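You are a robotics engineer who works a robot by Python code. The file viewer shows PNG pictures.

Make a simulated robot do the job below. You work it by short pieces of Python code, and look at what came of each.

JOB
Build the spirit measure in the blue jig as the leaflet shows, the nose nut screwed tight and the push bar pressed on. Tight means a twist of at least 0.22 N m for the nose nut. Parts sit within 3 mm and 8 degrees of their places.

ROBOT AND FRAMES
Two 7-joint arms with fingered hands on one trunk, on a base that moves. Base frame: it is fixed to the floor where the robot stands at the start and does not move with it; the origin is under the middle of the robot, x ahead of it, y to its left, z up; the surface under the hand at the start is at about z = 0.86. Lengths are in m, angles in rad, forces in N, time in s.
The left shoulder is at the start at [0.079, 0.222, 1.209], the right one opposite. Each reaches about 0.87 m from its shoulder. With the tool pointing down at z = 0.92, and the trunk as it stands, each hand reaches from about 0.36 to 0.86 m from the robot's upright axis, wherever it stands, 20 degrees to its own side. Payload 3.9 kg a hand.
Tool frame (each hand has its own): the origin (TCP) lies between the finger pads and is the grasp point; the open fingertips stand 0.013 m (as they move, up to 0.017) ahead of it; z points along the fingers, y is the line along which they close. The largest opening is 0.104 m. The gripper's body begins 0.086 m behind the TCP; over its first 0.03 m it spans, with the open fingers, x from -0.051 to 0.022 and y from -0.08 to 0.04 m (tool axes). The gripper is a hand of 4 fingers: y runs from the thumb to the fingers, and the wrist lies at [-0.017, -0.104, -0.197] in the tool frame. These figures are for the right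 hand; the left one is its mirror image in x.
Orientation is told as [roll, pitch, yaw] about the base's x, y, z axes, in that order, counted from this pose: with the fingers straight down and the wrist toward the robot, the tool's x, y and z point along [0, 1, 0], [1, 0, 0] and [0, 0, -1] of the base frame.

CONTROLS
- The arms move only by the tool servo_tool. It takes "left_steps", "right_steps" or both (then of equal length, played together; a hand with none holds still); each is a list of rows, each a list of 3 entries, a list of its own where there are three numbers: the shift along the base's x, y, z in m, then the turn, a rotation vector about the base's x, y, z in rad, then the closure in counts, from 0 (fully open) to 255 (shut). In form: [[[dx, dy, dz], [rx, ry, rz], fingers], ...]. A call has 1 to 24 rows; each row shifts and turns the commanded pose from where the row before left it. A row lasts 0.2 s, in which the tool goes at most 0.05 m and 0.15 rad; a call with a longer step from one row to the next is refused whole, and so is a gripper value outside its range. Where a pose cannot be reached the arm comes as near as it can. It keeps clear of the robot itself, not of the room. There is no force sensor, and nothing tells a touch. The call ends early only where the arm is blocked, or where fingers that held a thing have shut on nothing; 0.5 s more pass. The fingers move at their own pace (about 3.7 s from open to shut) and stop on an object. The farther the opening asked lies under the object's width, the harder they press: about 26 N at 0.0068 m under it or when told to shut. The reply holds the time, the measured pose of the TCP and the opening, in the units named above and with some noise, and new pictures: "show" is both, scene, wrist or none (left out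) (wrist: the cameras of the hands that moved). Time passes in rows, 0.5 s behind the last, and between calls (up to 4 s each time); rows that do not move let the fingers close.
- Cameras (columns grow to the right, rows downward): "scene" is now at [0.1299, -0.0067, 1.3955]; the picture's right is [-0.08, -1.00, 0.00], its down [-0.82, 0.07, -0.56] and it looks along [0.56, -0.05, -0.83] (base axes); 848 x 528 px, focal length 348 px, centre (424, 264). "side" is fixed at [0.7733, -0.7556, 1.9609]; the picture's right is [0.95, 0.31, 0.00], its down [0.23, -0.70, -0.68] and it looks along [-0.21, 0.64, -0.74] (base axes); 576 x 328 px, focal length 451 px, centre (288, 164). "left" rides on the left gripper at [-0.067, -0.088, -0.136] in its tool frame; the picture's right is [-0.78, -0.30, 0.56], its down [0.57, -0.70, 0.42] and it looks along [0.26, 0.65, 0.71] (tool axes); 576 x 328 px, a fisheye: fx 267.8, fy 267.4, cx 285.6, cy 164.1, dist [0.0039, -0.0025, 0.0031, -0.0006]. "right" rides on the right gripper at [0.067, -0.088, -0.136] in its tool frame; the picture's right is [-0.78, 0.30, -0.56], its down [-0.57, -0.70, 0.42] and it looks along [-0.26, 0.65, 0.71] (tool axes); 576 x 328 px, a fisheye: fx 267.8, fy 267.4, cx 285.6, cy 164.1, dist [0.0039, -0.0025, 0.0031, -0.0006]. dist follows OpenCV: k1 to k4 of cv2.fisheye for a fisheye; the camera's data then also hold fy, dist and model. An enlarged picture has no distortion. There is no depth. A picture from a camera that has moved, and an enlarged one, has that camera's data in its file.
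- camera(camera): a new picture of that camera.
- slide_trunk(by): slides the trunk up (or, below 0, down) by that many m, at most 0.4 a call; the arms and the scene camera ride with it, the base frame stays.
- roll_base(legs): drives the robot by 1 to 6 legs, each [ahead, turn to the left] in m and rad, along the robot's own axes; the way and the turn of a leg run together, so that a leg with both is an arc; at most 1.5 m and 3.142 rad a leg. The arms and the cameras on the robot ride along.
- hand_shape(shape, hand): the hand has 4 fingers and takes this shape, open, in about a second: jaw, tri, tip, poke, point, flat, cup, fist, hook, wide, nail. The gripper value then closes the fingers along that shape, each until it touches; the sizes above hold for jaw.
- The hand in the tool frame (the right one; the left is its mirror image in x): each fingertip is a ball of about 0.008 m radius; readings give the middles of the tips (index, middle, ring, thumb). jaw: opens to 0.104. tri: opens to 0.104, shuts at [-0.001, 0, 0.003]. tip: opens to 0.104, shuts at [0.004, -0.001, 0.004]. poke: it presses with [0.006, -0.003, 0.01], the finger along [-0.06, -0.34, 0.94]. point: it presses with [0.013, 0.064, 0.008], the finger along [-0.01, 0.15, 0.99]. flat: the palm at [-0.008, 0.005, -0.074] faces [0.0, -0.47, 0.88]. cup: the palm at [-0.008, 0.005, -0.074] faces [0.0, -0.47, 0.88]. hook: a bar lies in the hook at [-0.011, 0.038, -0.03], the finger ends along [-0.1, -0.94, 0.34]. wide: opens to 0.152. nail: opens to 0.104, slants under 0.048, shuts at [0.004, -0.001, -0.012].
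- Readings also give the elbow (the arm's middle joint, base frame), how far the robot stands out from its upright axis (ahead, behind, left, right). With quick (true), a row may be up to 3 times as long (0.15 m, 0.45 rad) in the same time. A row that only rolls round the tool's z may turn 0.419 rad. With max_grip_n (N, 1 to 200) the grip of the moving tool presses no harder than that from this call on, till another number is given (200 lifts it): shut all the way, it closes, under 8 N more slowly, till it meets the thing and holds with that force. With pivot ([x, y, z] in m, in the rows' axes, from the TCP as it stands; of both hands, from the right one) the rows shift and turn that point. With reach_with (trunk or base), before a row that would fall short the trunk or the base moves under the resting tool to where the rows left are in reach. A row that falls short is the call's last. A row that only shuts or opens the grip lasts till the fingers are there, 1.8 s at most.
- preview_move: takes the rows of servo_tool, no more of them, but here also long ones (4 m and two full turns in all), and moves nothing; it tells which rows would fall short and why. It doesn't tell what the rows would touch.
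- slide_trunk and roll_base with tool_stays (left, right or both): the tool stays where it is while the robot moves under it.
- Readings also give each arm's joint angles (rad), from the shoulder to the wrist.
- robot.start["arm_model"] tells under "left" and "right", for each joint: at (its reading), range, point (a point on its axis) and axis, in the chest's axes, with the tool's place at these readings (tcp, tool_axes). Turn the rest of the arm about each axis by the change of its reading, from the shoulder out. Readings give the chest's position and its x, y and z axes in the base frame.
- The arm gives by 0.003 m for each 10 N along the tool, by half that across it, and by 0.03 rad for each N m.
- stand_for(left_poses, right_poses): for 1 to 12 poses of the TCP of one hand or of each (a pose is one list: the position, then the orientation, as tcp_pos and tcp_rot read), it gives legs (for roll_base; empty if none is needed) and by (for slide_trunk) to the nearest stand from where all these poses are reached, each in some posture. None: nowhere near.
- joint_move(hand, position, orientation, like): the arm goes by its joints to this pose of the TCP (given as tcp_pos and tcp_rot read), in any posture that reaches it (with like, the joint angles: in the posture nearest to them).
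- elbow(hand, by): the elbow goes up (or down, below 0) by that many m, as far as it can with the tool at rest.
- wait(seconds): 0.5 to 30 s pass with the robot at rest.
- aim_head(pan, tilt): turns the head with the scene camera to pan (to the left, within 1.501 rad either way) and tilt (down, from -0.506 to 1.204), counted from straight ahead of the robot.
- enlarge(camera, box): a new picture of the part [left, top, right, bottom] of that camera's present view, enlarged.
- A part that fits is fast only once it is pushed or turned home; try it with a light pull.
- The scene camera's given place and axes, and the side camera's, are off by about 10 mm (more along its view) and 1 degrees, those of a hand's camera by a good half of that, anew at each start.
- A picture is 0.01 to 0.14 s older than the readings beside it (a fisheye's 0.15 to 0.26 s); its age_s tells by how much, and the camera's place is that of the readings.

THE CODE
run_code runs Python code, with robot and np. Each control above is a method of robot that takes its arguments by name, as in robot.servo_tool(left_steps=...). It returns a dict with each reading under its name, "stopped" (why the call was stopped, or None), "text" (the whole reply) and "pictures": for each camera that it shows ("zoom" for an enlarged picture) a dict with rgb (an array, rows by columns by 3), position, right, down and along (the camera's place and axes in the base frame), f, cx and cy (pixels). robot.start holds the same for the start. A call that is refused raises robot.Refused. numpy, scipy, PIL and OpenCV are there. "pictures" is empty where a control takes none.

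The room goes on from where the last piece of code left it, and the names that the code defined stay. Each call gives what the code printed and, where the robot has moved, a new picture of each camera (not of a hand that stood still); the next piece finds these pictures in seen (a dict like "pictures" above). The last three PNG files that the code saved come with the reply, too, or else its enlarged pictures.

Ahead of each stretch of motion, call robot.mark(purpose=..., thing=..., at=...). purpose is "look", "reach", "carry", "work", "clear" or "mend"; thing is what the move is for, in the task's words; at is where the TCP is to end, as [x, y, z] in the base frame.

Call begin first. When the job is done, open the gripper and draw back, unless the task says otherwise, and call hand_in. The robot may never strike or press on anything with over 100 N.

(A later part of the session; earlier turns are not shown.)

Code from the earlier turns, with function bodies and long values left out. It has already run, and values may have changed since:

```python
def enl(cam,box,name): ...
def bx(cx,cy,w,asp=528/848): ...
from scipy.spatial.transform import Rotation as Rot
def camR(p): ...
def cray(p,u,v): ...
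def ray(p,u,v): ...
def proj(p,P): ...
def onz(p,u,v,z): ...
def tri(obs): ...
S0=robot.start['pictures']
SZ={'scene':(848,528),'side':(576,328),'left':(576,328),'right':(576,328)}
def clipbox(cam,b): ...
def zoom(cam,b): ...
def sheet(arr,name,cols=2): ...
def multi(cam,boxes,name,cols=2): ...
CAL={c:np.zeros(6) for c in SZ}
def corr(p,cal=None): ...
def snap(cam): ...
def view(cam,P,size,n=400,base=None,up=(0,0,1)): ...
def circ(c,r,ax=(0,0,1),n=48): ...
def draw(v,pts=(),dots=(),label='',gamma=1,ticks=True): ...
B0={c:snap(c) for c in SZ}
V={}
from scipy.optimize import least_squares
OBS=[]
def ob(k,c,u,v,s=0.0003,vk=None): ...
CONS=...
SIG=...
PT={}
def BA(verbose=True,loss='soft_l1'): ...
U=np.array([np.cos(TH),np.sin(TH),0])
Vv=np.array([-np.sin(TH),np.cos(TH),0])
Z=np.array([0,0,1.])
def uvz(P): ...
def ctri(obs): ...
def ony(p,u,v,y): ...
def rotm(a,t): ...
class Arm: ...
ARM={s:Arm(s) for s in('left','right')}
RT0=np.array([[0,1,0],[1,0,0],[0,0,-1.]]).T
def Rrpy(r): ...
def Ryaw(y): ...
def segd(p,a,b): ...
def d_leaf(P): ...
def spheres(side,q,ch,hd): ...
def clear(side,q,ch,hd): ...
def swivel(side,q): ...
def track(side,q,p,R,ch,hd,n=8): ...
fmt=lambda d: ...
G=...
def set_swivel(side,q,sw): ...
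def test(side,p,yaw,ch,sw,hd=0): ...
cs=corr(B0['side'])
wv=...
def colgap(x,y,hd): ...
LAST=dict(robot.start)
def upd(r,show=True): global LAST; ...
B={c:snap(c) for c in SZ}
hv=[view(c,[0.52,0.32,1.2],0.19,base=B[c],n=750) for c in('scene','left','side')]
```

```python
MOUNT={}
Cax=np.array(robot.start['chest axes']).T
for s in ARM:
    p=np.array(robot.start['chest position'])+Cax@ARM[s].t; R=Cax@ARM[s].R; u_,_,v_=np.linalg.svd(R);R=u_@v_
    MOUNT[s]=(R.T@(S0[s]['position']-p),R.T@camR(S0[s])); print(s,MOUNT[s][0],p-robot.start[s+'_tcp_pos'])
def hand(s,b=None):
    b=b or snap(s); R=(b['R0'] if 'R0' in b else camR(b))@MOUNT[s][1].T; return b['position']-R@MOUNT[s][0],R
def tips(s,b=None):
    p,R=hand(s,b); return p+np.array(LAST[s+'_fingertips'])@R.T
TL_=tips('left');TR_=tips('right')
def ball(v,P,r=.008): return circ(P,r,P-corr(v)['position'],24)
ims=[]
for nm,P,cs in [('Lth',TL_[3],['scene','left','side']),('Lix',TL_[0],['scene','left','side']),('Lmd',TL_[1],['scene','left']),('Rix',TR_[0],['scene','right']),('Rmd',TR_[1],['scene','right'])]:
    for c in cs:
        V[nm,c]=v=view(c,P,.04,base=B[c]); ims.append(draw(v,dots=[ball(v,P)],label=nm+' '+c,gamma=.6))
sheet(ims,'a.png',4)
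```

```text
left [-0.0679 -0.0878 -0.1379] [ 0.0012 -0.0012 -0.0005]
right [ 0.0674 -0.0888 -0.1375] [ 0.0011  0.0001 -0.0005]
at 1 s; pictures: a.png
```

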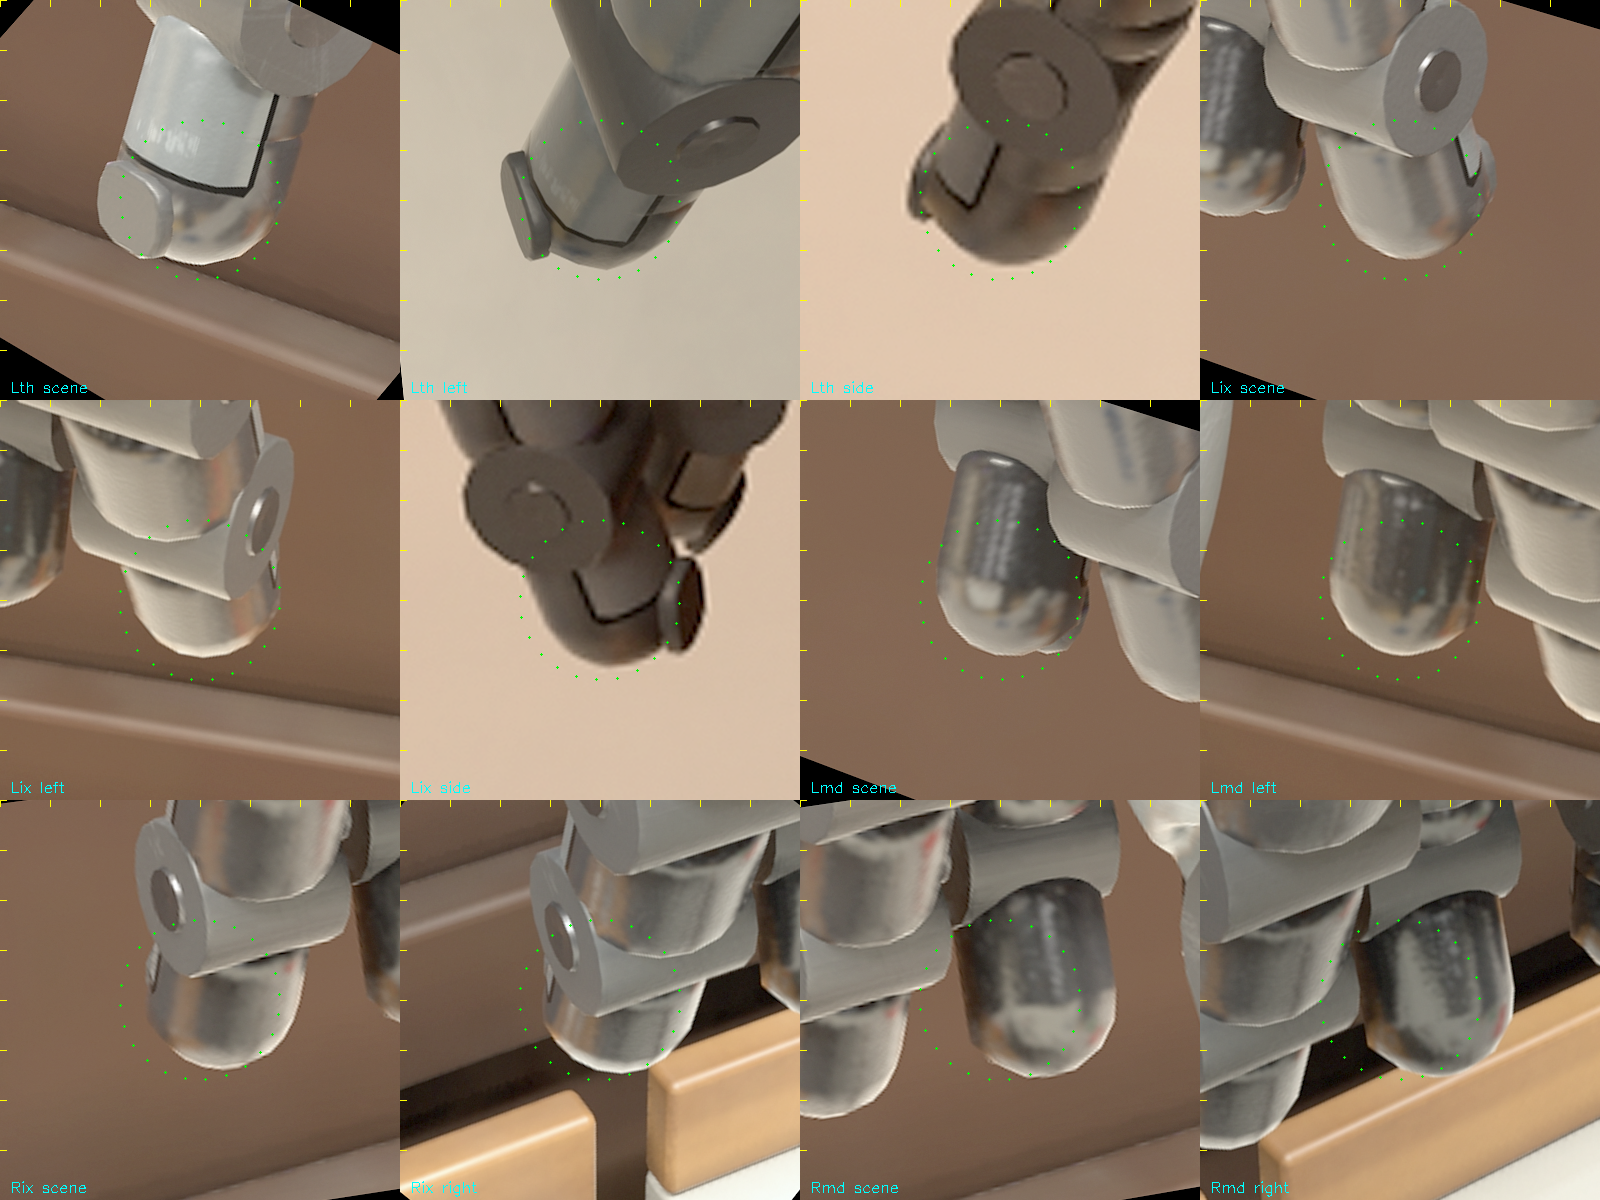

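```python
MOUNT['left']=(np.array([-.067,-.088,-.136]),MOUNT['left'][1]);MOUNT['right']=(np.array([.067,-.088,-.136]),MOUNT['right'][1])
TL0=tips('left');TR0=tips('right')
ob('Lth','scene',200,181,.0004);ob('Lth','left',604,184,.0004);ob('Lth','side',1011,181,.0005)
ob('Lix','scene',1408,186,.0004);ob('Lix','left',204,583,.0004);ob('Lix','side',1011,591,.0005)
ob('Lmd','scene',1010,583,.0004);ob('Lmd','left',1403,582,.0004)
ob('Rix','scene',221,996,.0004);ob('Rix','right',617,999,.0004);ob('Rmd','scene',1041,1003,.0004);ob('Rmd','right',1439,1003,.0004)
CONS+=[lambda P:(P['Lth']-TL0[3])/.0008,lambda P:(P['Lix']-TL0[0])/.0008,lambda P:(P['Lmd']-TL0[1])/.0008,lambda P:(P['Rix']-TR0[0])/.001,lambda P:(P['Rmd']-TR0[1])/.001]
BA(verbose=['Lth','Lix','Lmd','Rix','Rmd','cup','stem','jig','w1','glassb','tabc'])
print(PT['Lth']-TL0[3],PT['Lix']-TL0[0],PT['Lmd']-TL0[1],PT['Rix']-TR0[0],PT['Rmd']-TR0[1])
CMD={s:[*hand(s),0] for s in ARM}
for s in ARM: CMD[s][1]=Ryaw(0)
def cnt(w): return int(round(255*(1-w/.104)))
def plan(s,pts,R=None,grip=None,step=.03,n=None,rspan=(0,1),gspan=(0,.7),rad=.04,ease=True):
    p0,R0,g0=CMD[s]; W=[p0]+[np.array(p,float) for p in pts]; R=R0 if R is None else R; grip=g0 if grip is None else grip
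    D=[W[0]]
    for i in range(1,len(W)-1):
        a=W[i-1]-W[i];b=W[i+1]-W[i];la=np.linalg.norm(a);lb=np.linalg.norm(b);r_=min(rad,la*.5,lb*.5)
        for t in np.linspace(0,1,12): D.append(W[i]+(1-t)**2*a/la*r_+t**2*b/lb*r_)
    D=np.array(D+[W[-1]]);L=np.r_[0,np.cumsum(np.linalg.norm(np.diff(D,axis=0),axis=1)+1e-9)]
    rv=Rot.from_matrix(R@R0.T).as_rotvec()
    if n is None: n=int(np.ceil(max(L[-1]/step,np.linalg.norm(rv)/(rspan[1]-rspan[0])/.12)))+(1 if ease else 0)
    w=np.ones(n)
    if ease and n>2: w[0]=w[-1]=.5
    T=np.cumsum(w)/w.sum(); out=[]
    for t in T:
        f=lambda sp:np.clip((t-sp[0])/(sp[1]-sp[0]),0,1)
        out.append((np.array([np.interp(t*L[-1],L,D[:,k]) for k in range(3)]),Rot.from_rotvec(rv*f(rspan)).as_matrix()@R0,grip if t>gspan[0] else g0))
    return out
def torows(s,path):
    p,R,g=CMD[s];rows=[]
    for p1,R1,g1 in path: rows.append([(p1-p).tolist(),Rot.from_matrix(R1@R.T).as_rotvec().tolist(),int(g1)]);p,R=p1,R1
    return rows
def chest(): return np.array(LAST['chest position']),np.arctan2(LAST['chest axes'][0][1],LAST['chest axes'][0][0])
def check(s,path,sw=None):
    q=np.array(LAST[s+'_joint angles']);ch,hd=chest();m={}
    for p,R,g in path:
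        q,ok=track(s,q,p,R,ch,hd,n=1)
        if sw is not None: q,_=set_swivel(s,q,sw)
        if not ok: print('  no ik at',p)
        for k,v in clear(s,q,ch,hd).items(): m[k]=min(m.get(k,9),v)
    print(s,len(path),'rows; min',fmt(m),'| end',fmt(clear(s,q,ch,hd)),'sw',round(swivel(s,q)),np.round(q,2)); print('  ',robot.preview_move(**{s+'_steps':torows(s,path)})['text'].split('\n')[0])
def state(s='left'):
    p,R=hand(s);q=np.array(LAST[s+'_joint angles'])
    print(s,'t',LAST['time'],'hand',p,'rpy',Rot.from_matrix(R@RT0.T).as_euler('xyz'),'| read',LAST[s+'_tcp_pos'],LAST[s+'_tcp_rot'],'| hand-cmd mm',np.round(1000*(p-CMD[s][0]),1),Rot.from_matrix(R@CMD[s][1].T).as_rotvec())
    print('   grip',LAST[s+'_grip_width'],LAST[s+'_fingertips']);print('   q',q,'sw',round(swivel(s,q)),fmt(clear(s,q,*chest())),'chest',*chest())
def go(left=None,right=None,quiet=False,**kw):
    a={}
    for s,pth in(('left',left),('right',right)):
        if pth: a[s+'_steps']=torows(s,pth)
    r=upd(robot.servo_tool(**a,**kw),False)
    if r['stopped']: print('STOPPED',r['stopped'],'\n',r['text'])
    ex=[l for l in r['text'].split('\n') if l.split(':')[0] not in robot.start]
    if ex: print(ex)
    for s,pth in(('left',left),('right',right)):
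        if pth:
            CMD[s]=list(pth[-1])
            if not quiet: state(s)
    return r
YW=np.radians(-76)
pre=np.r_[PT['cup'][:2],1.015]
PL=plan('left',[pre+[-.01,.01,.05],pre],Ryaw(YW),cnt(.078),n=13,rspan=(0,.92))
p0=CMD['right'][0]
PR=plan('right',[p0+[0,0,.06],[.44,p0[1],1.195]],n=13)
check('left',PL);check('right',PR)
check('left',plan('left',[pre,np.r_[PT['cup'][:2],.925]],Ryaw(YW)))
```

```text
scene [-0.0025 -0.0111  0.0079  0.0011 -0.0115  0.0174] sd [0.0034 0.0031 0.0022 0.0021 0.0017 0.0011]
side [-0.0041 -0.0032  0.0028 -0.0016 -0.0032  0.0019] sd [0.0023 0.0029 0.0027 0.0038 0.0033 0.0033]
left [-0.0002 -0.0075 -0.0031  0.001   0.0027 -0.0057] sd [0.003  0.0029 0.0019 0.0008 0.0008 0.0008]
right [ 0.0067  0.0043 -0.0023 -0.0009 -0.0017  0.0057] sd [0.0037 0.0035 0.0019 0.0011 0.001  0.0017]
Lix [0.5784 0.3019 1.1711] sd [0.6 0.5 0.5] res mm [('sc', 0.0, -0.1), ('le', -0.0, 0.1), ('si', 0.1, -0.0)]
Lmd [0.5794 0.3254 1.1698] sd [0.6 0.6 0.6] res mm [('sc', -0.1, 0.0), ('le', 0.1, -0.0)]
Lth [0.4602 0.3146 1.1728] sd [0.6 0.6 0.6] res mm [('sc', 0.1, 0.0), ('le', -0.1, -0.1), ('si', -0.2, 0.1)]
Rix [ 0.6262 -0.2007  1.1194] sd [0.9 0.8 0.8] res mm [('sc', -0.0, 0.0), ('ri', 0.1, 0.0)]
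Rmd [ 0.6263 -0.2243  1.1187] sd [0.9 0.8 0.8] res mm [('sc', -0.1, -0.1), ('ri', -0.1, 0.0)]
cup [0.7029 0.1542 0.9313] sd [1.1 0.8 1.2] res mm [('si', -0.1, 0.1), ('le', -0.1, -0.1), ('ri', 0.0, 0.0)]
glassb [ 0.7485 -0.0819  0.8777] sd [1.6 0.8 1.7] res mm [('si', 0.0, -0.1), ('le', -0.1, -0.0), ('ri', 0.2, 0.1)]
jig [0.3041 0.2279 0.9134] sd [1.  0.9 1.5] res mm [('si', 0.1, 0.0), ('sc', -0.1, 0.1), ('si', 0.1, -0.2), ('sc', -0.1, -0.0), ('le', -0.0, -0.1)]
stem [0.703  0.1542 0.9908] sd [1.  0.7 1.1] res mm [('si', 0.1, -0.2), ('le', 0.1, 0.1), ('ri', 0.0, 0.1)]
tabc [ 0.216  -0.3445  0.8621] sd [1.8 2.1 2.1] res mm [('si', -0.1, 0.1), ('sc', -0.0, 0.2)]
w1 [0.6231 0.1639 0.8911] sd [1.1 0.7 1.3] res mm [('si', -0.0, -0.2), ('le', 0.1, -0.1)]
cost 12.689177153261067
[0.0002 0.0002 0.0002] [-0.0001 -0.     -0.0001] [0.0001 0.     0.    ] [0.0003 0.0005 0.0001] [-0.0007 -0.0009 -0.0004]
left 13 rows; min leaf=0.101 wall=0.027 table=0.225 self=0.195 lim=0.314 | end leaf=0.101 wall=0.027 table=0.228 self=0.268 lim=0.558 sw -35 [ 1.14  0.65 -0.59  1.06  1.54 -1.45 -0.86]
   every row is in reach
right 13 rows; min leaf=0.022 wall=0.199 table=0.257 self=0.142 lim=0.248 | end leaf=0.093 wall=0.325 table=0.282 self=0.142 lim=0.248 sw -15 [ 0.76  1.39 -0.03  2.15 -1.73  1.76 -2.36]
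   every row is in reach
left 14 rows; min leaf=0.065 wall=0.027 table=0.197 self=0.194 lim=0.310 | end leaf=0.086 wall=0.027 table=0.197 self=0.260 lim=0.685 sw -33 [ 1.05  0.59 -0.65  0.98  1.53 -1.32 -0.97]
   every row is in reach
at 1 s; pictures: scene, side
```

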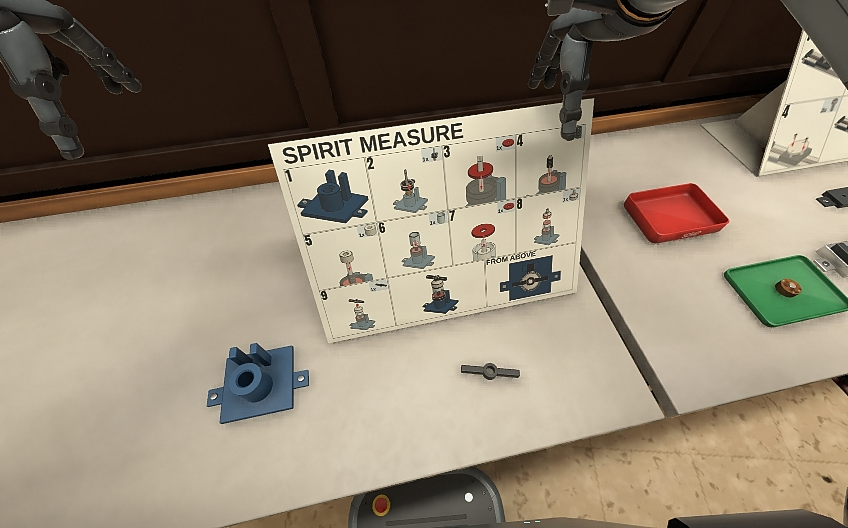

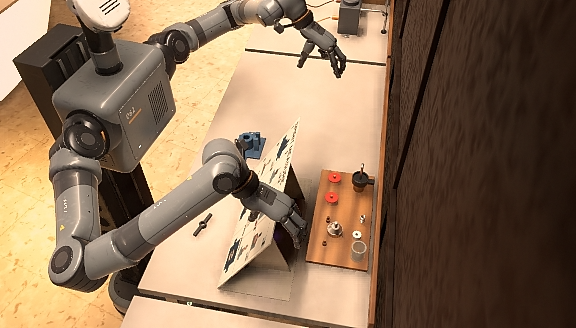

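```python
robot.mark(purpose='reach',thing='body of the spirit measure (cup with stem)',at=[*PT['cup'][:2],0.926])
r=go(PL,PR)
B={c:snap(c) for c in SZ}
ims=[]
for k in ['stem','cup','w1','w2','white','nut','glass','spring']:
    V[k+'_a','left']=v=view('left',PT[k],.06,base=B['left']); ims.append(draw(v,pts=[PT[k]],label=k,gamma=.8))
p,R=hand('left')
for c in('side','right','left','scene'): ims.append(draw(view(c,p+[0,0,-.01],.25,base=B[c]),label=c,gamma=.7))
sheet(ims,'a.png',4)
```

```text
["left joints allow a turn about the tool's z of: [0.349, -2.967]", "right joints allow a turn about the tool's z of: [5.585, -0.524]"]
left t 4.2 hand [0.7024 0.1542 1.0155] rpy [-0.      0.0015 -1.3261] | read [0.7024, 0.1531, 1.014] [0.001, -0.003, -1.326] | hand-cmd mm [-0.5  0.1  0.5] [0.0014 0.0004 0.0003]
   grip 0.0797 [[-0.0115, 0.0454, 0.0036], [0.011, 0.0469, 0.004], [0.03, -0.0076, -0.0541], [-0.0006, -0.0471, 0.0032]]
   q [ 1.131  0.639 -0.571  1.063  1.522 -1.457 -0.857] sw -36 leaf=0.099 wall=0.027 table=0.225 self=0.267 lim=0.550 chest [ 0.0016 -0.0002  1.2063] 9.999999966666667e-05
right t 4.2 hand [ 0.4409 -0.2115  1.1946] rpy [0.0005 0.0003 0.0008] | read [0.4406, -0.2128, 1.1941] [-0.001, 0.0, 0.0] | hand-cmd mm [ 0.9  0.9 -0.4] [0.0005 0.0003 0.0008]
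   grip 0.1036 [[0.0111, 0.0585, 0.0035], [-0.011, 0.0596, 0.0036], [-0.0349, 0.0601, 0.0004], [-0.0004, -0.06, 0.0004]]
   q [ 0.763  1.461 -0.056  2.15  -1.693  1.693 -2.351] sw -11 leaf=0.091 wall=0.324 table=0.287 self=0.142 lim=0.314 chest [ 0.0016 -0.0002  1.2063] 9.999999966666667e-05
at 4 s; pictures: scene, right, left, side, a.png
```

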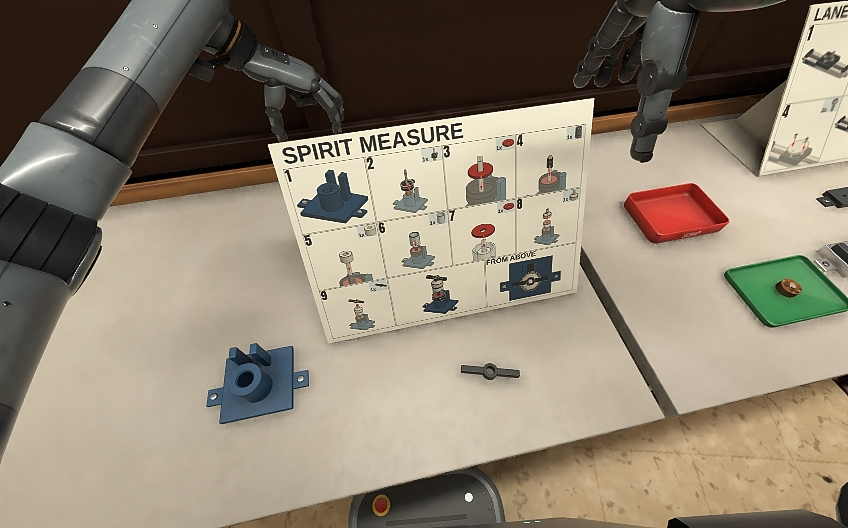

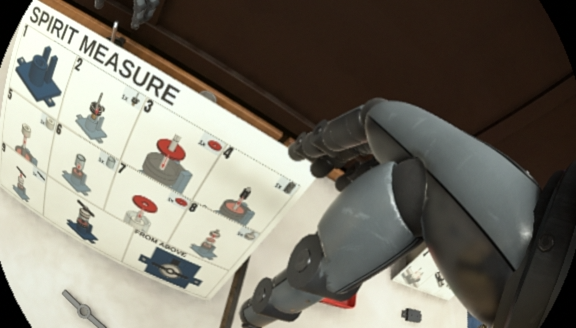

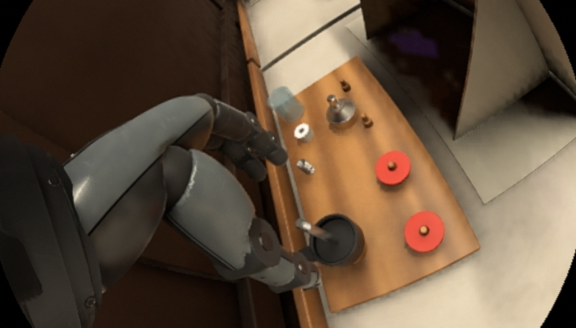

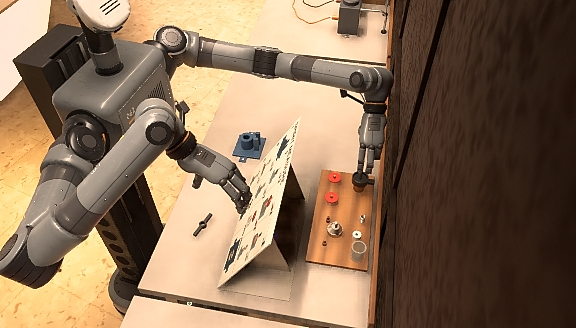

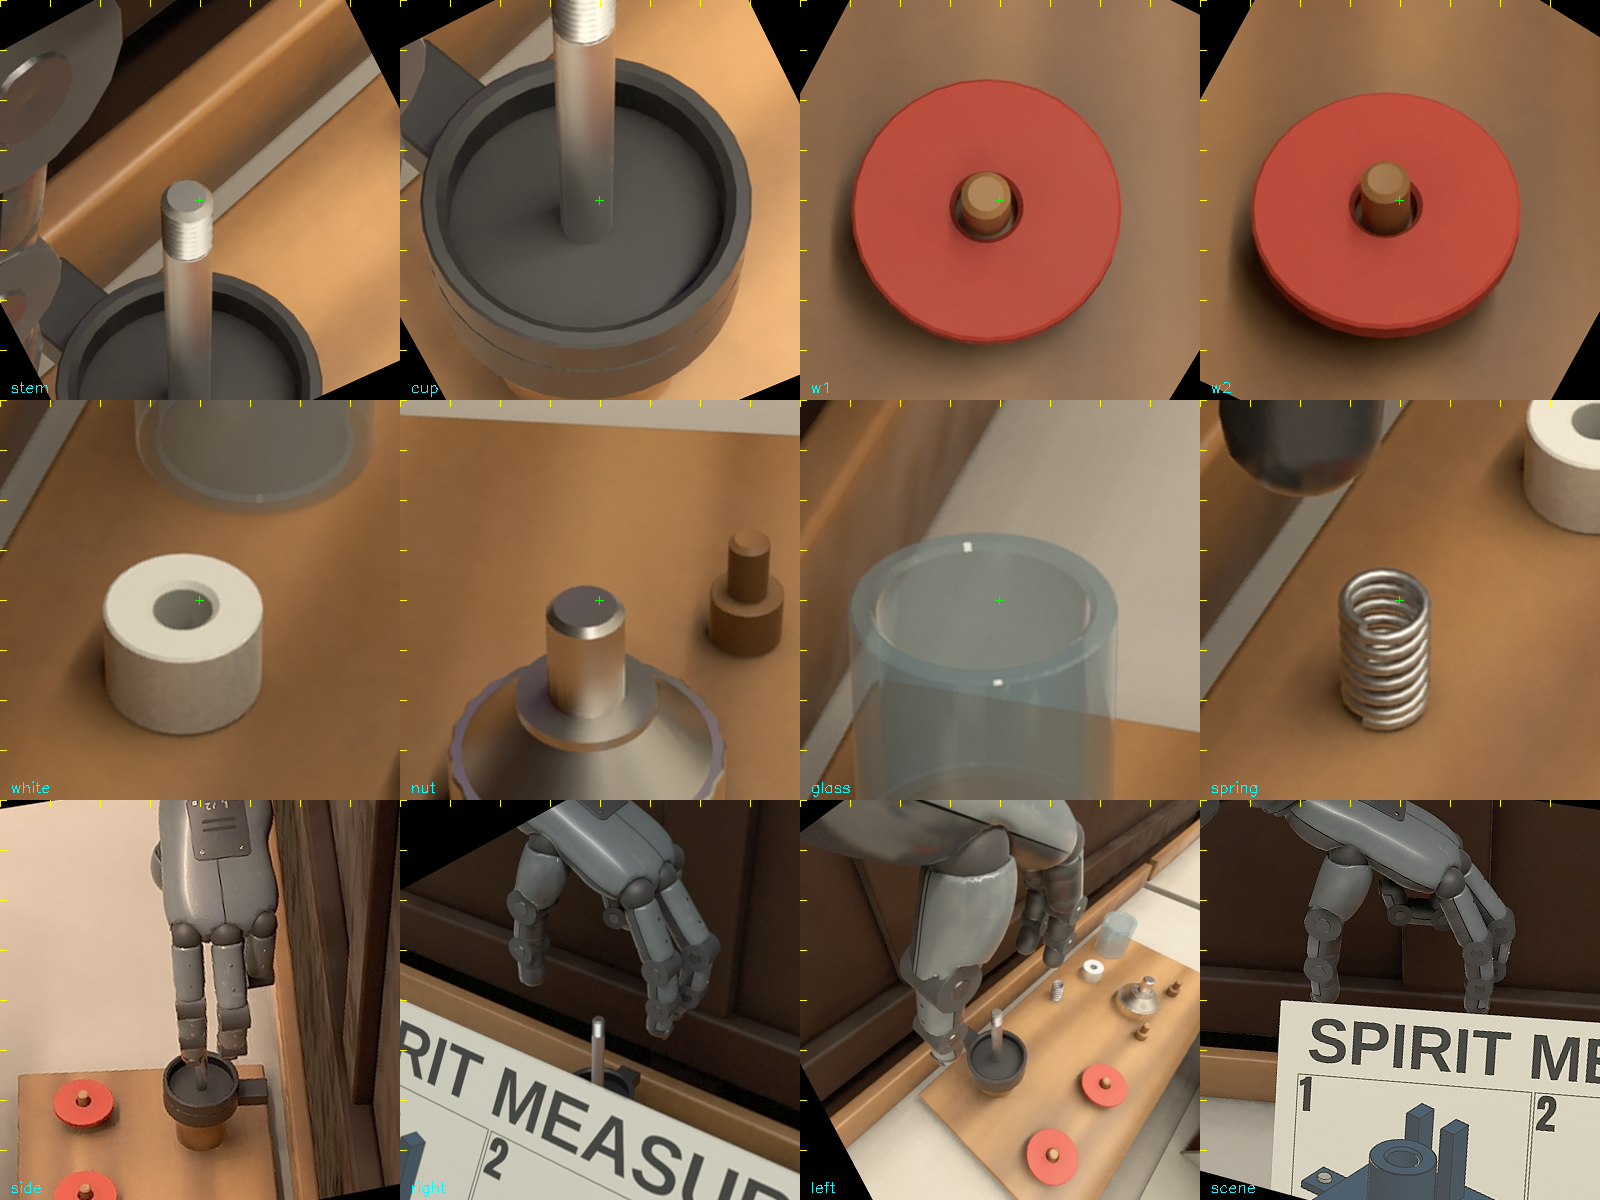

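```python
for k,u,v in [('stem',186.5,196),('cup',587,202),('w1',987,209),('w2',1386,208),('white',183.5,606.5),('nut',586,607),('glass',984,609)]: ob(k,'left',u,v,.0002,vk=k+'_a')
ob('spring','left',1385,605,.0005,vk='spring_a');ob('peg1','left',987,192,.0002,vk='w1_a');ob('peg2','left',1386,181,.0002,vk='w2_a')
BA(verbose=['Lth','Lix','cup','stem','jig','w1','w2','white','nut','glass','glassb','tabc','spring'])
print(PT['Lth']-TL0[3],PT['Lix']-TL0[0],PT['Lmd']-TL0[1],PT['Rix']-TR0[0],PT['Rmd']-TR0[1])
ims=[]
for k,c in [('stem','right'),('TL','right'),('lw','right'),('bar','right'),('scrR','side')]:
    V[k+'_a',c]=v=view(c,PT[k],.05,base=B[c]); ims.append(draw(v,pts=[PT[k]],label=k,gamma=.8))
T1=tips('left',B['left'])
for nm,P,cs in [('Lth1',T1[3],['right','left']),('Lix1',T1[0],['right','left','scene']),('Lmd1',T1[1],['left','side'])]:
    for c in cs:
        V[nm,c]=v=view(c,P,.04,base=B[c]); ims.append(draw(v,dots=[ball(v,P,.0075)],label=nm+' '+c,gamma=.6))
sheet(ims,'a.png',4)
```

```text
scene [-0.0015 -0.0146  0.0059  0.0038 -0.0117  0.0183] sd [0.0025 0.0026 0.0019 0.0016 0.0014 0.0009]
side [-0.0041 -0.003  -0.0012 -0.0006 -0.0017 -0.0014] sd [0.0021 0.0024 0.0017 0.0033 0.0029 0.0023]
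left [-0.0006 -0.0112 -0.0043  0.0018  0.0022 -0.0055] sd [0.0021 0.0012 0.0015 0.0005 0.0006 0.0005]
right [ 0.0114  0.0042 -0.0022 -0.0003 -0.0011  0.0078] sd [0.0029 0.0031 0.0016 0.001  0.0009 0.0014]
Lix [0.5789 0.3018 1.171 ] sd [0.5 0.5 0.5] res mm [('sc', 0.0, -0.1), ('le', -0.0, 0.1), ('si', -0.1, -0.1)]
Lth [0.4605 0.3142 1.1725] sd [0.5 0.5 0.5] res mm [('sc', 0.1, -0.0), ('le', -0.2, -0.1), ('si', -0.2, 0.0)]
cup [0.7047 0.1548 0.9302] sd [0.4 0.4 0.9] res mm [('si', -0.3, 0.2), ('le', -0.2, 0.2), ('ri', -0.2, 0.2), ('le', -0.1, -0.4)]
glass [ 0.7515 -0.0818  0.9215] sd [0.6 0.7 0.9] res mm [('si', -0.1, 0.1), ('le', -0.2, 0.1), ('ri', 0.0, -0.1), ('le', 0.1, -0.0)]
glassb [ 0.7515 -0.0818  0.8764] sd [0.6 0.7 1.1] res mm [('si', -0.0, -0.1), ('le', -0.2, -0.0), ('ri', 0.2, 0.2)]
jig [0.3048 0.2276 0.9115] sd [0.6 0.6 1. ] res mm [('si', 0.1, 0.0), ('sc', -0.1, 0.1), ('si', 0.1, -0.2), ('sc', -0.2, -0.0), ('le', 0.0, -0.1)]
nut [ 0.6737 -0.024   0.9222] sd [0.4 0.5 0.8] res mm [('si', 0.1, -0.0), ('le', 0.1, -0.1), ('ri', 0.0, -0.0), ('le', 0.1, 0.1)]
spring [0.7408 0.0362 0.8989] sd [0.5 0.6 1. ] res mm [('si', -0.0, 0.1), ('le', -0.0, -0.0), ('ri', -0.1, 0.0), ('le', -0.0, -0.1)]
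stem [0.7049 0.1545 0.9902] sd [0.4 0.4 0.8] res mm [('si', 0.1, -0.3), ('le', 0.1, 0.0), ('ri', 0.2, -0.0), ('le', 0.1, 0.1)]
tabc [ 0.2185 -0.3469  0.86  ] sd [1.3 1.6 1.7] res mm [('si', -0.1, -0.0), ('sc', -0.1, 0.0)]
w1 [0.625  0.1643 0.8898] sd [0.3 0.3 0.9] res mm [('si', -0.0, -0.2), ('le', 0.0, 0.0), ('le', -0.0, -0.1)]
w2 [0.6355 0.0851 0.8898] sd [0.3 0.4 0.9] res mm [('si', 0.1, 0.1), ('le', -0.0, 0.1), ('le', 0.1, 0.0)]
white [ 0.7367 -0.0233  0.8921] sd [0.5 0.6 0.9] res mm [('si', 0.2, -0.1), ('le', -0.0, 0.0), ('ri', 0.1, -0.1), ('le', 0.1, 0.0)]
cost 20.327116119410498
[ 0.0006 -0.0002 -0.0001] [ 0.0005 -0.0001 -0.0001] [ 0.0003 -0.0001  0.0001] [0.0006 0.0004 0.0004] [-0.0004 -0.0009 -0.0002]
at 4 s; pictures: a.png
```

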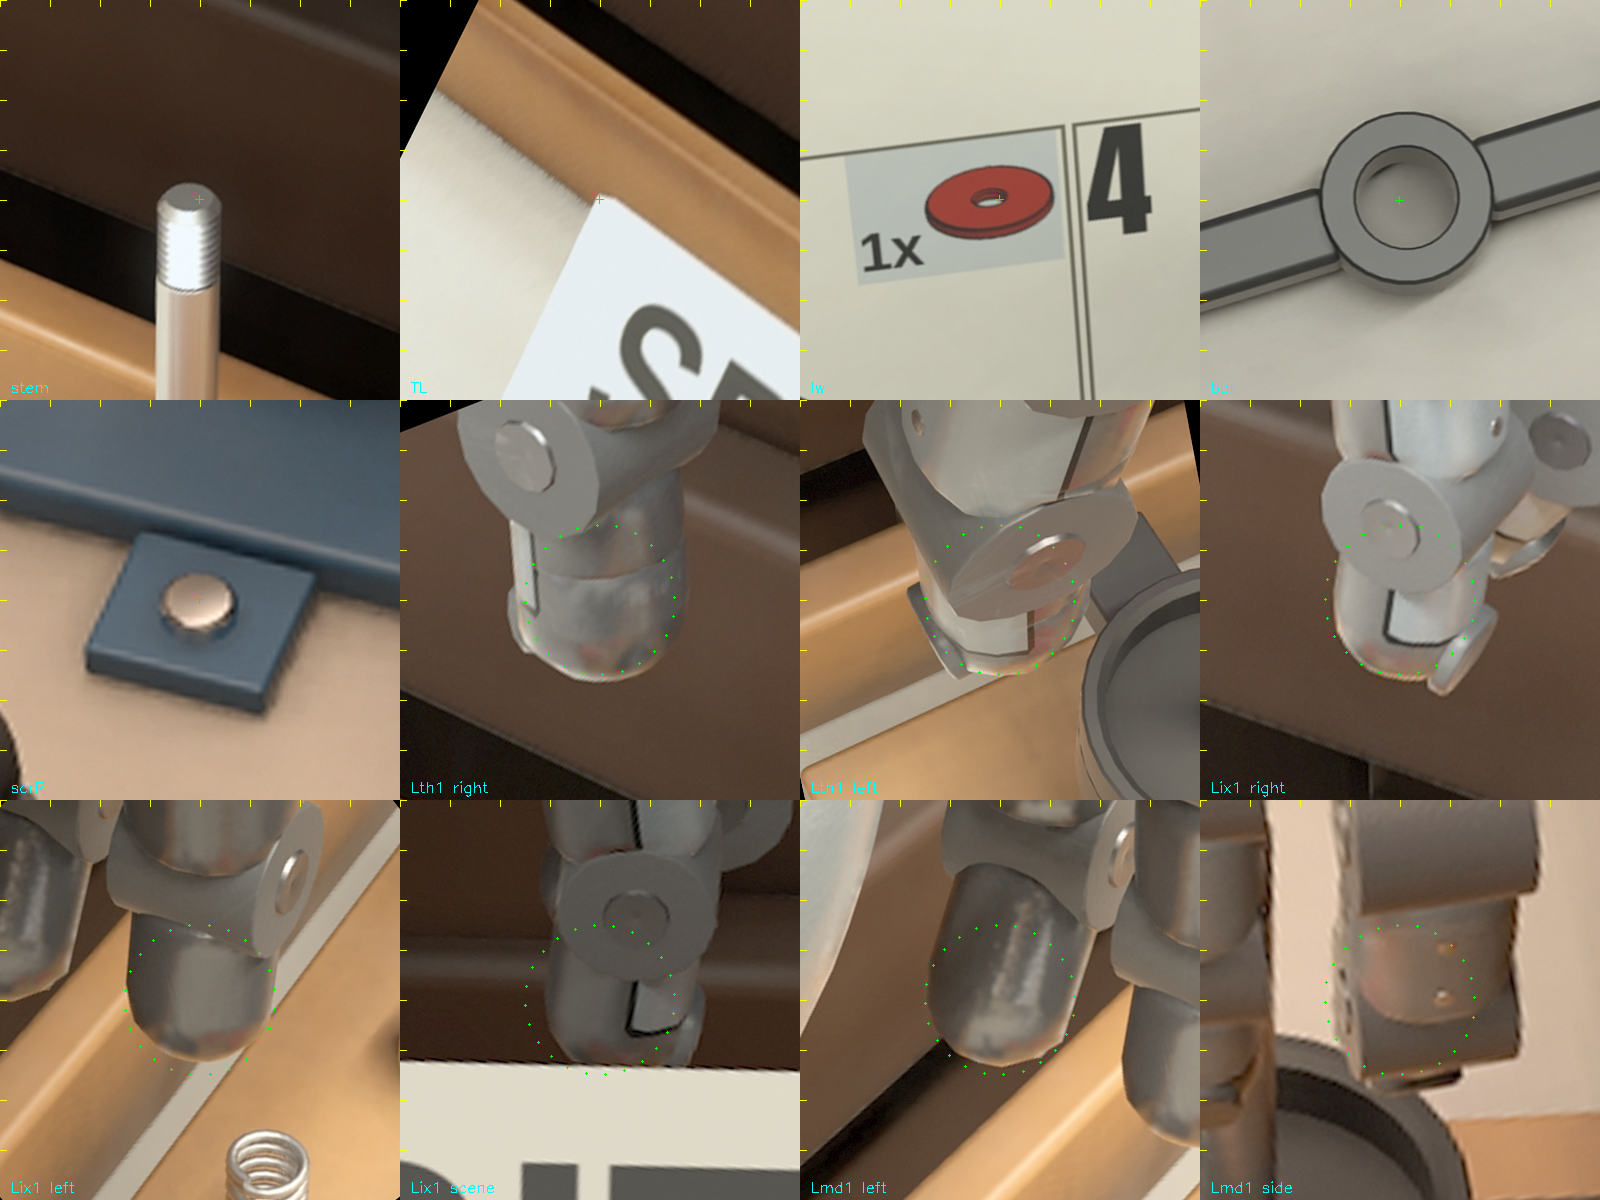

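```python
ob('stem','right',189,197,.0003,'stem_a');ob('TL','right',598,199,.0005,'TL_a');ob('lw','right',989,197,.0003,'lw_a');ob('bar','right',1407,197,.0003,'bar_a');ob('scrR','side',198,601,.0003,'scrR_a')
ob('Lth1','right',604,598,.0004);ob('Lth1','left',1003,593,.0004);ob('Lix1','right',1408,606,.0004);ob('Lix1','left',200,988,.0004);ob('Lix1','scene',619,1003,.0006);ob('Lmd1','left',1002,992,.0004)
CONS=CONS[:7]
def skey(v): return (v['cam'],)+tuple(np.round(np.array(v['position'])/.0015).astype(int).tolist())
SN=[]
def sidx(v):
    if v['cam']=='side': return None
    R0=v.get('R0'); R0=camR(v) if R0 is None else R0
    for i,(c,p,R,piv) in enumerate(SN):
        if c==v['cam'] and np.linalg.norm(p-v['position'])<.0006 and abs(R-R0).max()<.002: return i
    SN.append((v['cam'],np.array(v['position']),R0,hand(v['cam'],v)[0] if v['cam']!='scene' else np.array(v['position']))); return len(SN)-1
HP={'Lth':(sidx(V['Lth','left']),TL0[3]),'Lix':(sidx(V['Lth','left']),TL0[0]),'Lmd':(sidx(V['Lth','left']),TL0[1]),'Rix':(sidx(V['Rix','right']),TR0[0]),'Rmd':(sidx(V['Rix','right']),TR0[1]),
    'Lth1':(sidx(B['left']),T1[3]),'Lix1':(sidx(B['left']),T1[0]),'Lmd1':(sidx(B['left']),T1[1])}
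PT['Lmd1']=T1[1].copy()
DS={}
def BA(verbose=()):
    names=sorted({o[0] for o in OBS}); cams=list(SZ)
    for k in names:
        if k not in PT: PT[k]=tri([(corr(o[1]),o[2],o[3]) for o in OBS if o[0]==k])[0]
    I=[];Cc=[];O=[];RR=[];AB=[];Sg=[];Si=[]
    for k,v,u,w,s in OBS:
        o,d=ray(v,u,w); R0=v.get('R0'); R0=camR(v) if R0 is None else R0
        dc=R0.T@d; a=np.cross(dc,R0.T@Z);a/=np.linalg.norm(a);b=np.cross(dc,a);j=sidx(v)
        I.append(names.index(k));Cc.append(cams.index(v['cam']));O.append(o);RR.append(R0);AB.append([a,b]);Sg.append(s);Si.append(-1 if j is None else j)
    O,RR,AB,Sg=map(np.array,(O,RR,AB,Sg));ns=len(SN);piv=np.array([x[3] for x in SN]+[np.zeros(3)]);nn=24+3*len(names)
    sg=np.array([[.0007]*3+[.0004]*3 if x[0]=='scene' else [.002]*3+[.0008]*3 for x in SN])
    def res(x):
        C=x[:24].reshape(4,6);X=x[24:nn].reshape(-1,3);D=np.vstack([x[nn:].reshape(-1,6),np.zeros(6)]);Rs=Rot.from_rotvec(C[:,:3].copy()).as_matrix()
        Y=X[I];Y=Y-D[Si,3:]-np.cross(D[Si,:3],Y-piv[Si])
        c=np.einsum('nji,nj->ni',Rs[Cc],np.einsum('nji,nj->ni',RR,Y-O)-C[Cc,3:]);r=[(np.einsum('nij,nj->ni',AB,c)/Sg[:,None]).ravel()]
        P=dict(zip(names,X))
        r+=[f(P) for f in CONS]; r+=[C[i]/SIG[c] for i,c in enumerate(cams)]+[(D[:-1]/sg).ravel()]
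        r+=[(P[k]-p-D[j,3:]-np.cross(D[j,:3],p-piv[j]))/.0005 for k,(j,p) in HP.items()]
        return np.concatenate(r)
    x0=np.r_[np.concatenate([CAL[c] for c in cams]),np.concatenate([PT[k] for k in names]),np.zeros(6*ns)]
    s=least_squares(res,x0,loss='soft_l1',f_scale=2.5,x_scale=0.001)
    sd=np.sqrt(np.diag(np.linalg.inv(s.jac.T@s.jac)))
    for i,c in enumerate(cams): CAL[c]=s.x[6*i:6*i+6].copy(); print(c,CAL[c],'sd',sd[6*i:6*i+6])
    for j in range(ns): DS[j]=s.x[nn+6*j:nn+6*j+6].copy(); print('  snap',j,SN[j][0],SN[j][3],np.round(1000*DS[j],1))
    for i,k in enumerate(names):
        PT[k]=s.x[24+3*i:27+3*i].copy()
        if k in verbose: print(k,PT[k],'sd',np.round(1000*sd[24+3*i:27+3*i],1),'res',[(o[1]['cam'][:2],*np.round(s.fun[2*j:2*j+2]*o[4]*1000,1).tolist()) for j,o in enumerate(OBS) if o[0]==k])
    print('cost',s.cost)
BA(['cup','stem','jig','w1','w2','white','nut','glass','glassb','tabc','spring','Lix1','Lth1','bar'])
```

```text
scene [-0.002  -0.0139  0.0061  0.0025 -0.0119  0.0183] sd [0.0025 0.0027 0.002  0.0017 0.0014 0.0012]
side [-0.0045 -0.0032 -0.     -0.0007 -0.0034  0.0013] sd [0.0021 0.0024 0.0022 0.0032 0.0029 0.0024]
left [-0.0003 -0.0104 -0.0036  0.002   0.0027 -0.0062] sd [0.0024 0.0022 0.0022 0.0005 0.0006 0.0006]
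right [ 0.01    0.0048 -0.0017 -0.0009 -0.0013  0.0067] sd [0.0028 0.0029 0.0022 0.0008 0.0007 0.0014]
  snap 0 left [0.5195 0.3138 1.1737] [ 0.4 -0.   1.   0.3  0.5  0. ]
  snap 1 right [ 0.5675 -0.2124  1.1228] [-0.   0.3  0.7  0.1  0.6 -0. ]
  snap 2 left [0.7024 0.1542 1.0155] [-0.4 -0.1 -0.7 -0.4 -0.6  0. ]
  snap 3 scene [ 0.1299 -0.0067  1.3955] [ 0.  0.  0.  0. -0.  0.]
  snap 4 right [ 0.4409 -0.2115  1.1946] [-0.1 -1.  -0.5 -0.2 -0.4 -0.1]
Lix1 [0.7021 0.1063 1.0118] sd [0.7 0.6 0.7] res [('ri', -0.1, -0.3), ('le', 0.2, 0.3), ('sc', -0.1, -0.2)]
Lth1 [0.6903 0.1993 1.0125] sd [0.7 0.7 0.7] res [('ri', -0.2, 0.2), ('le', 0.1, -0.1)]
bar [ 0.2995 -0.1128  0.8762] sd [1.1 1.  1.1] res [('sc', -0.0, 0.0), ('si', -0.1, -0.0), ('ri', 0.0, 0.1)]
cup [0.7036 0.1552 0.931 ] sd [0.7 0.6 0.8] res [('si', -0.3, 0.1), ('le', -0.2, 0.1), ('ri', -0.1, 0.2), ('le', -0.1, -0.3)]
glass [ 0.7501 -0.0809  0.9223] sd [0.9 0.7 1. ] res [('si', -0.2, 0.1), ('le', -0.1, 0.1), ('ri', -0.0, -0.1), ('le', -0.1, -0.1)]
glassb [ 0.7501 -0.0809  0.8772] sd [0.9 0.8 1.1] res [('si', -0.0, -0.1), ('le', -0.0, -0.0), ('ri', 0.1, 0.2)]
jig [0.3046 0.2279 0.9125] sd [0.9 1.  1.1] res [('si', 0.0, 0.0), ('sc', -0.1, 0.1), ('si', 0.1, -0.2), ('sc', -0.1, -0.1), ('le', 0.1, -0.0)]
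nut [ 0.6725 -0.0232  0.9229] sd [0.8 0.6 0.9] res [('si', 0.1, -0.1), ('le', 0.2, -0.1), ('ri', -0.0, 0.0), ('le', -0.0, 0.0)]
spring [0.7395 0.0369 0.8996] sd [0.9 0.7 1. ] res [('si', -0.0, 0.1), ('le', 0.0, -0.0), ('ri', -0.1, 0.0), ('le', -0.1, -0.1)]
stem [0.7038 0.155  0.9908] sd [0.7 0.6 0.7] res [('si', 0.0, -0.3), ('le', 0.1, -0.0), ('ri', 0.1, -0.0), ('le', 0.0, 0.2), ('ri', 0.2, 0.0)]
tabc [ 0.218  -0.3452  0.8613] sd [1.6 1.6 1.7] res [('si', -0.0, 0.1), ('sc', 0.0, 0.1)]
w1 [0.6241 0.1648 0.8905] sd [0.7 0.6 0.9] res [('si', 0.1, -0.2), ('le', -0.0, -0.1), ('le', 0.1, -0.1)]
w2 [0.6345 0.0857 0.8906] sd [0.7 0.6 0.9] res [('si', 0.2, 0.2), ('le', -0.1, 0.1), ('le', 0.1, 0.0)]
white [ 0.7354 -0.0225  0.8929] sd [0.9 0.7 1. ] res [('si', 0.1, -0.1), ('le', 0.1, 0.1), ('ri', 0.0, -0.1), ('le', 0.0, 0.0)]
cost 24.65457730270709
at 4 s; pictures: none, as the robot has not moved
```

```python
def off(s='left'): return hand(s)[0]-CMD[s][0]
def grip_rows(path,g,n=1): return path+[(path[-1][0],path[-1][1],g)]*n
def here(s='left'): return [tuple(CMD[s])]
Rg=Ryaw(YW)
tgt=np.array([.7040,.1557,.928])-Rg@[-.0004,.001,0]-off()
P=grip_rows(plan('left',[tgt+[0,0,.05],tgt],step=.02),255)
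r=go(P,max_grip_n=14)
def look(P,size,cams=('left','right','side'),n=500,dots=(),pts=(),name='a.png',gamma=.75,cols=3):
    global B
    B={c:snap(c) for c in set(cams)|{'left'}}
    vs=[view(c,P,size,base=B[c],n=n) for c in cams]
    sheet([draw(v,dots=dots,pts=pts,label=v['cam'],gamma=gamma) for v in vs],name,cols); return vs
vs=look(PT['cup']+[0,0,.015],.13,cams=('left','side'),n=700,dots=[circ(PT['cup'],.025),circ(PT['stem'],.003,n=10)])
```

```text
["left joints allow a turn about the tool's z of: [0.175, -2.967]"]
left t 8.1 hand [0.7049 0.1559 0.927 ] rpy [ 0.0021 -0.0005 -1.3251] | read [0.7023, 0.156, 0.9254] [0.001, -0.003, -1.324] | hand-cmd mm [ 0.2 -0.8 -0.6] [ 0.0001 -0.0021  0.0014]
   grip 0.0401 [[-0.0091, 0.0279, 0.0041], [0.0114, 0.0268, 0.0038], [0.0303, -0.0079, -0.0573], [0.0004, -0.0317, 0.0037]]
   q [ 1.044  0.567 -0.595  0.962  1.48  -1.347 -0.981] sw -37 leaf=0.085 wall=0.025 table=0.193 self=0.259 lim=0.660 chest [ 0.0013 -0.0004  1.2063] -9.999999966666667e-05
at 8 s; pictures: scene, left, side, a.png
```

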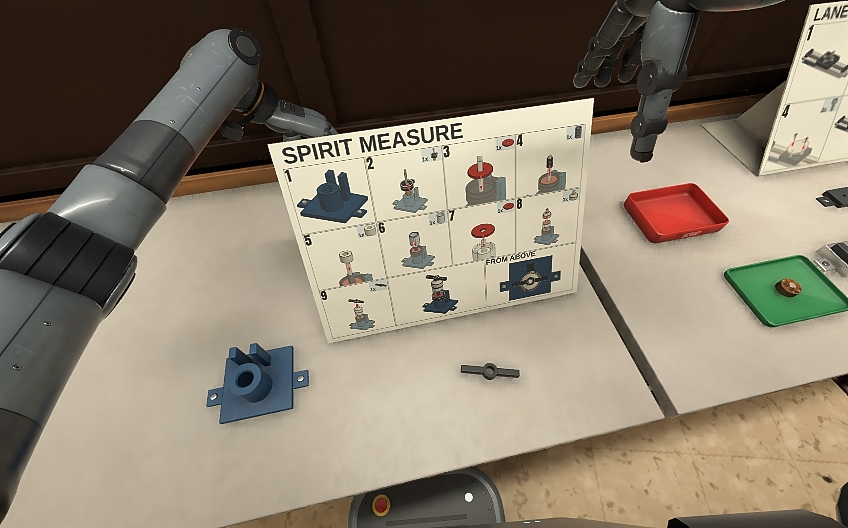

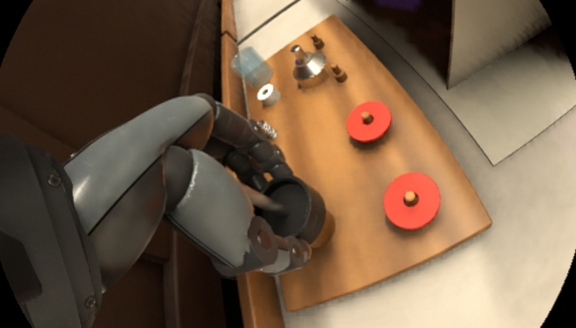

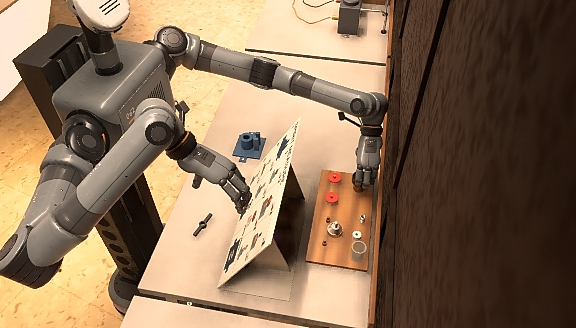

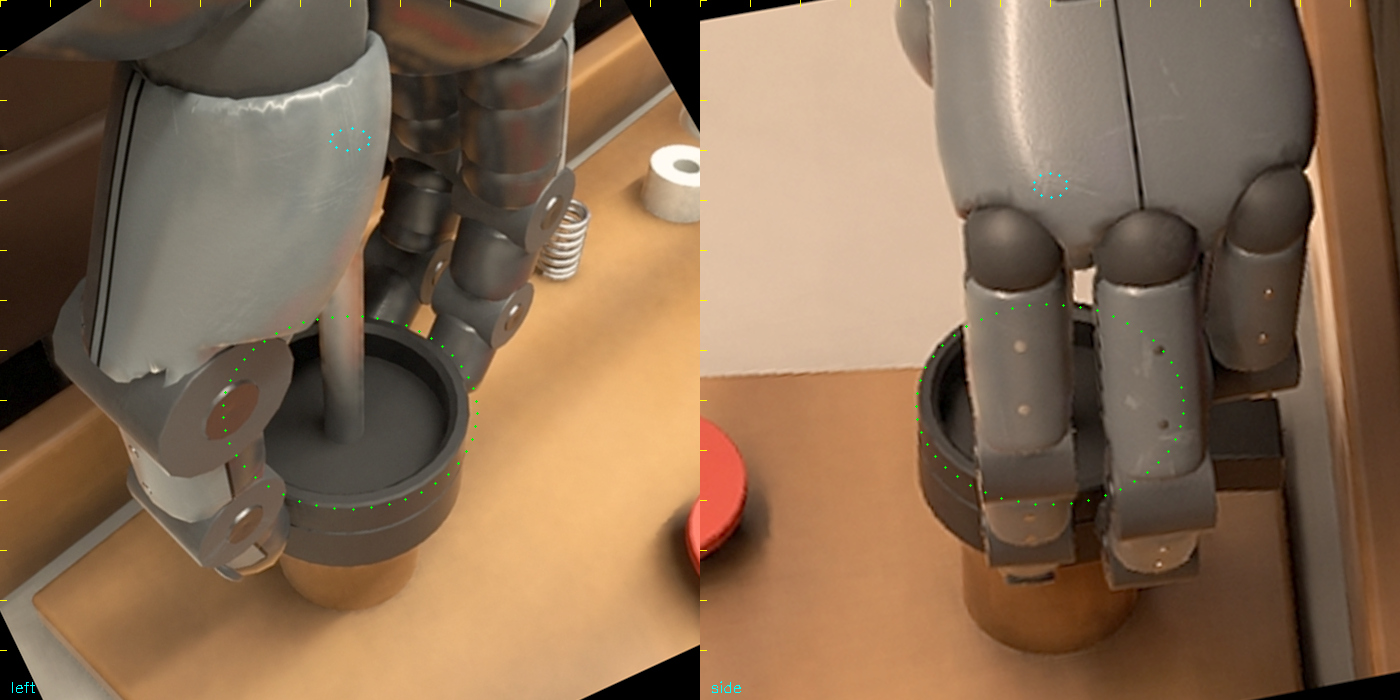

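```python
def W(u,v,z): return u*U+v*Vv+z*Z
p0=CMD['left'][0].copy()
P=plan('left',[p0+[0,0,.042]],n=4,ease=False)
sv=list(CMD['left']);CMD['left']=list(P[-1])
P+=plan('left',[p0+[0,0,.075],W(.62,.19,1.0),[.375,.229,.995]],step=.035,rad=.06);CMD['left']=sv
check('left',P)
robot.mark(purpose='carry',thing='body of the spirit measure, into the blue jig',at=[.3046,.2279,.931])
r=go(P)
def drive(d,turn=0,**kw):
    c0,h0=chest(); r=upd(robot.roll_base(legs=[[d,turn]],**kw),False); c1,h1=chest()
    if r['stopped']: print('STOPPED',r['text'])
    D=rotm(Z,h1-h0)
    for s in ARM:
        p=D@(CMD[s][0]-c0)+c1; p[2]=CMD[s][0][2]; CMD[s]=[p,D@CMD[s][1],CMD[s][2]]
    print('base',LAST['robot x, y, heading'],c1,h1); state('left')
if not r['stopped']: drive(-.07)
vs=look(PT['jig']+[0,0,.06],.17,cams=('scene','side'),n=800,dots=[circ(PT['jig'],.0225)])
```

```text
left 17 rows; min leaf=0.027 wall=0.025 table=0.184 self=0.138 lim=0.034 | end leaf=0.042 wall=0.343 table=0.195 self=0.138 lim=0.034 sw -18 [-0.2   1.25  0.27  2.48  1.77 -1.31 -0.57]
   every row is in reach
["left joints allow a turn about the tool's z of: [2.967, 0.0]"]
left t 12.1 hand [0.3744 0.2301 0.9943] rpy [ 0.0005  0.0018 -1.3256] | read [0.3741, 0.2293, 0.9938] [0.001, -0.003, -1.324] | hand-cmd mm [-0.6  1.1 -0.7] [ 0.0019 -0.0001  0.0009]
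   grip 0.0404 [[-0.0093, 0.0278, 0.0041], [0.0114, 0.0268, 0.0038], [0.0301, -0.0052, -0.0642], [0.0001, -0.0307, 0.0029]]
   q [-0.213  1.257  0.269  2.48   1.77  -1.292 -0.574] sw -17 leaf=0.042 wall=0.343 table=0.198 self=0.138 lim=0.033 chest [ 0.0018 -0.0001  1.2069] 0.0
base [-0.0727, -0.0017, 0.005] [-0.0686 -0.0004  1.2074] -0.0001999999973333334
left t 13.7 hand [0.3041 0.2289 0.9944] rpy [-0.0005  0.001  -1.3246] | read [0.3042, 0.2288, 0.9939] [0.001, -0.003, -1.326] | hand-cmd mm [-0.5  0.3 -0.6] [0.0009 0.0007 0.0021]
   grip 0.0403 [[-0.0093, 0.0278, 0.0041], [0.0114, 0.0268, 0.0038], [0.0301, -0.0052, -0.0642], [0.0005, -0.0313, 0.0027]]
   q [-0.209  1.258  0.267  2.48   1.77  -1.292 -0.571] sw -17 leaf=0.093 wall=0.413 table=0.199 self=0.138 lim=0.033 chest [-0.0686 -0.0004  1.2074] -0.0001999999973333334
at 14 s; pictures: scene, right, left, side, a.png
```

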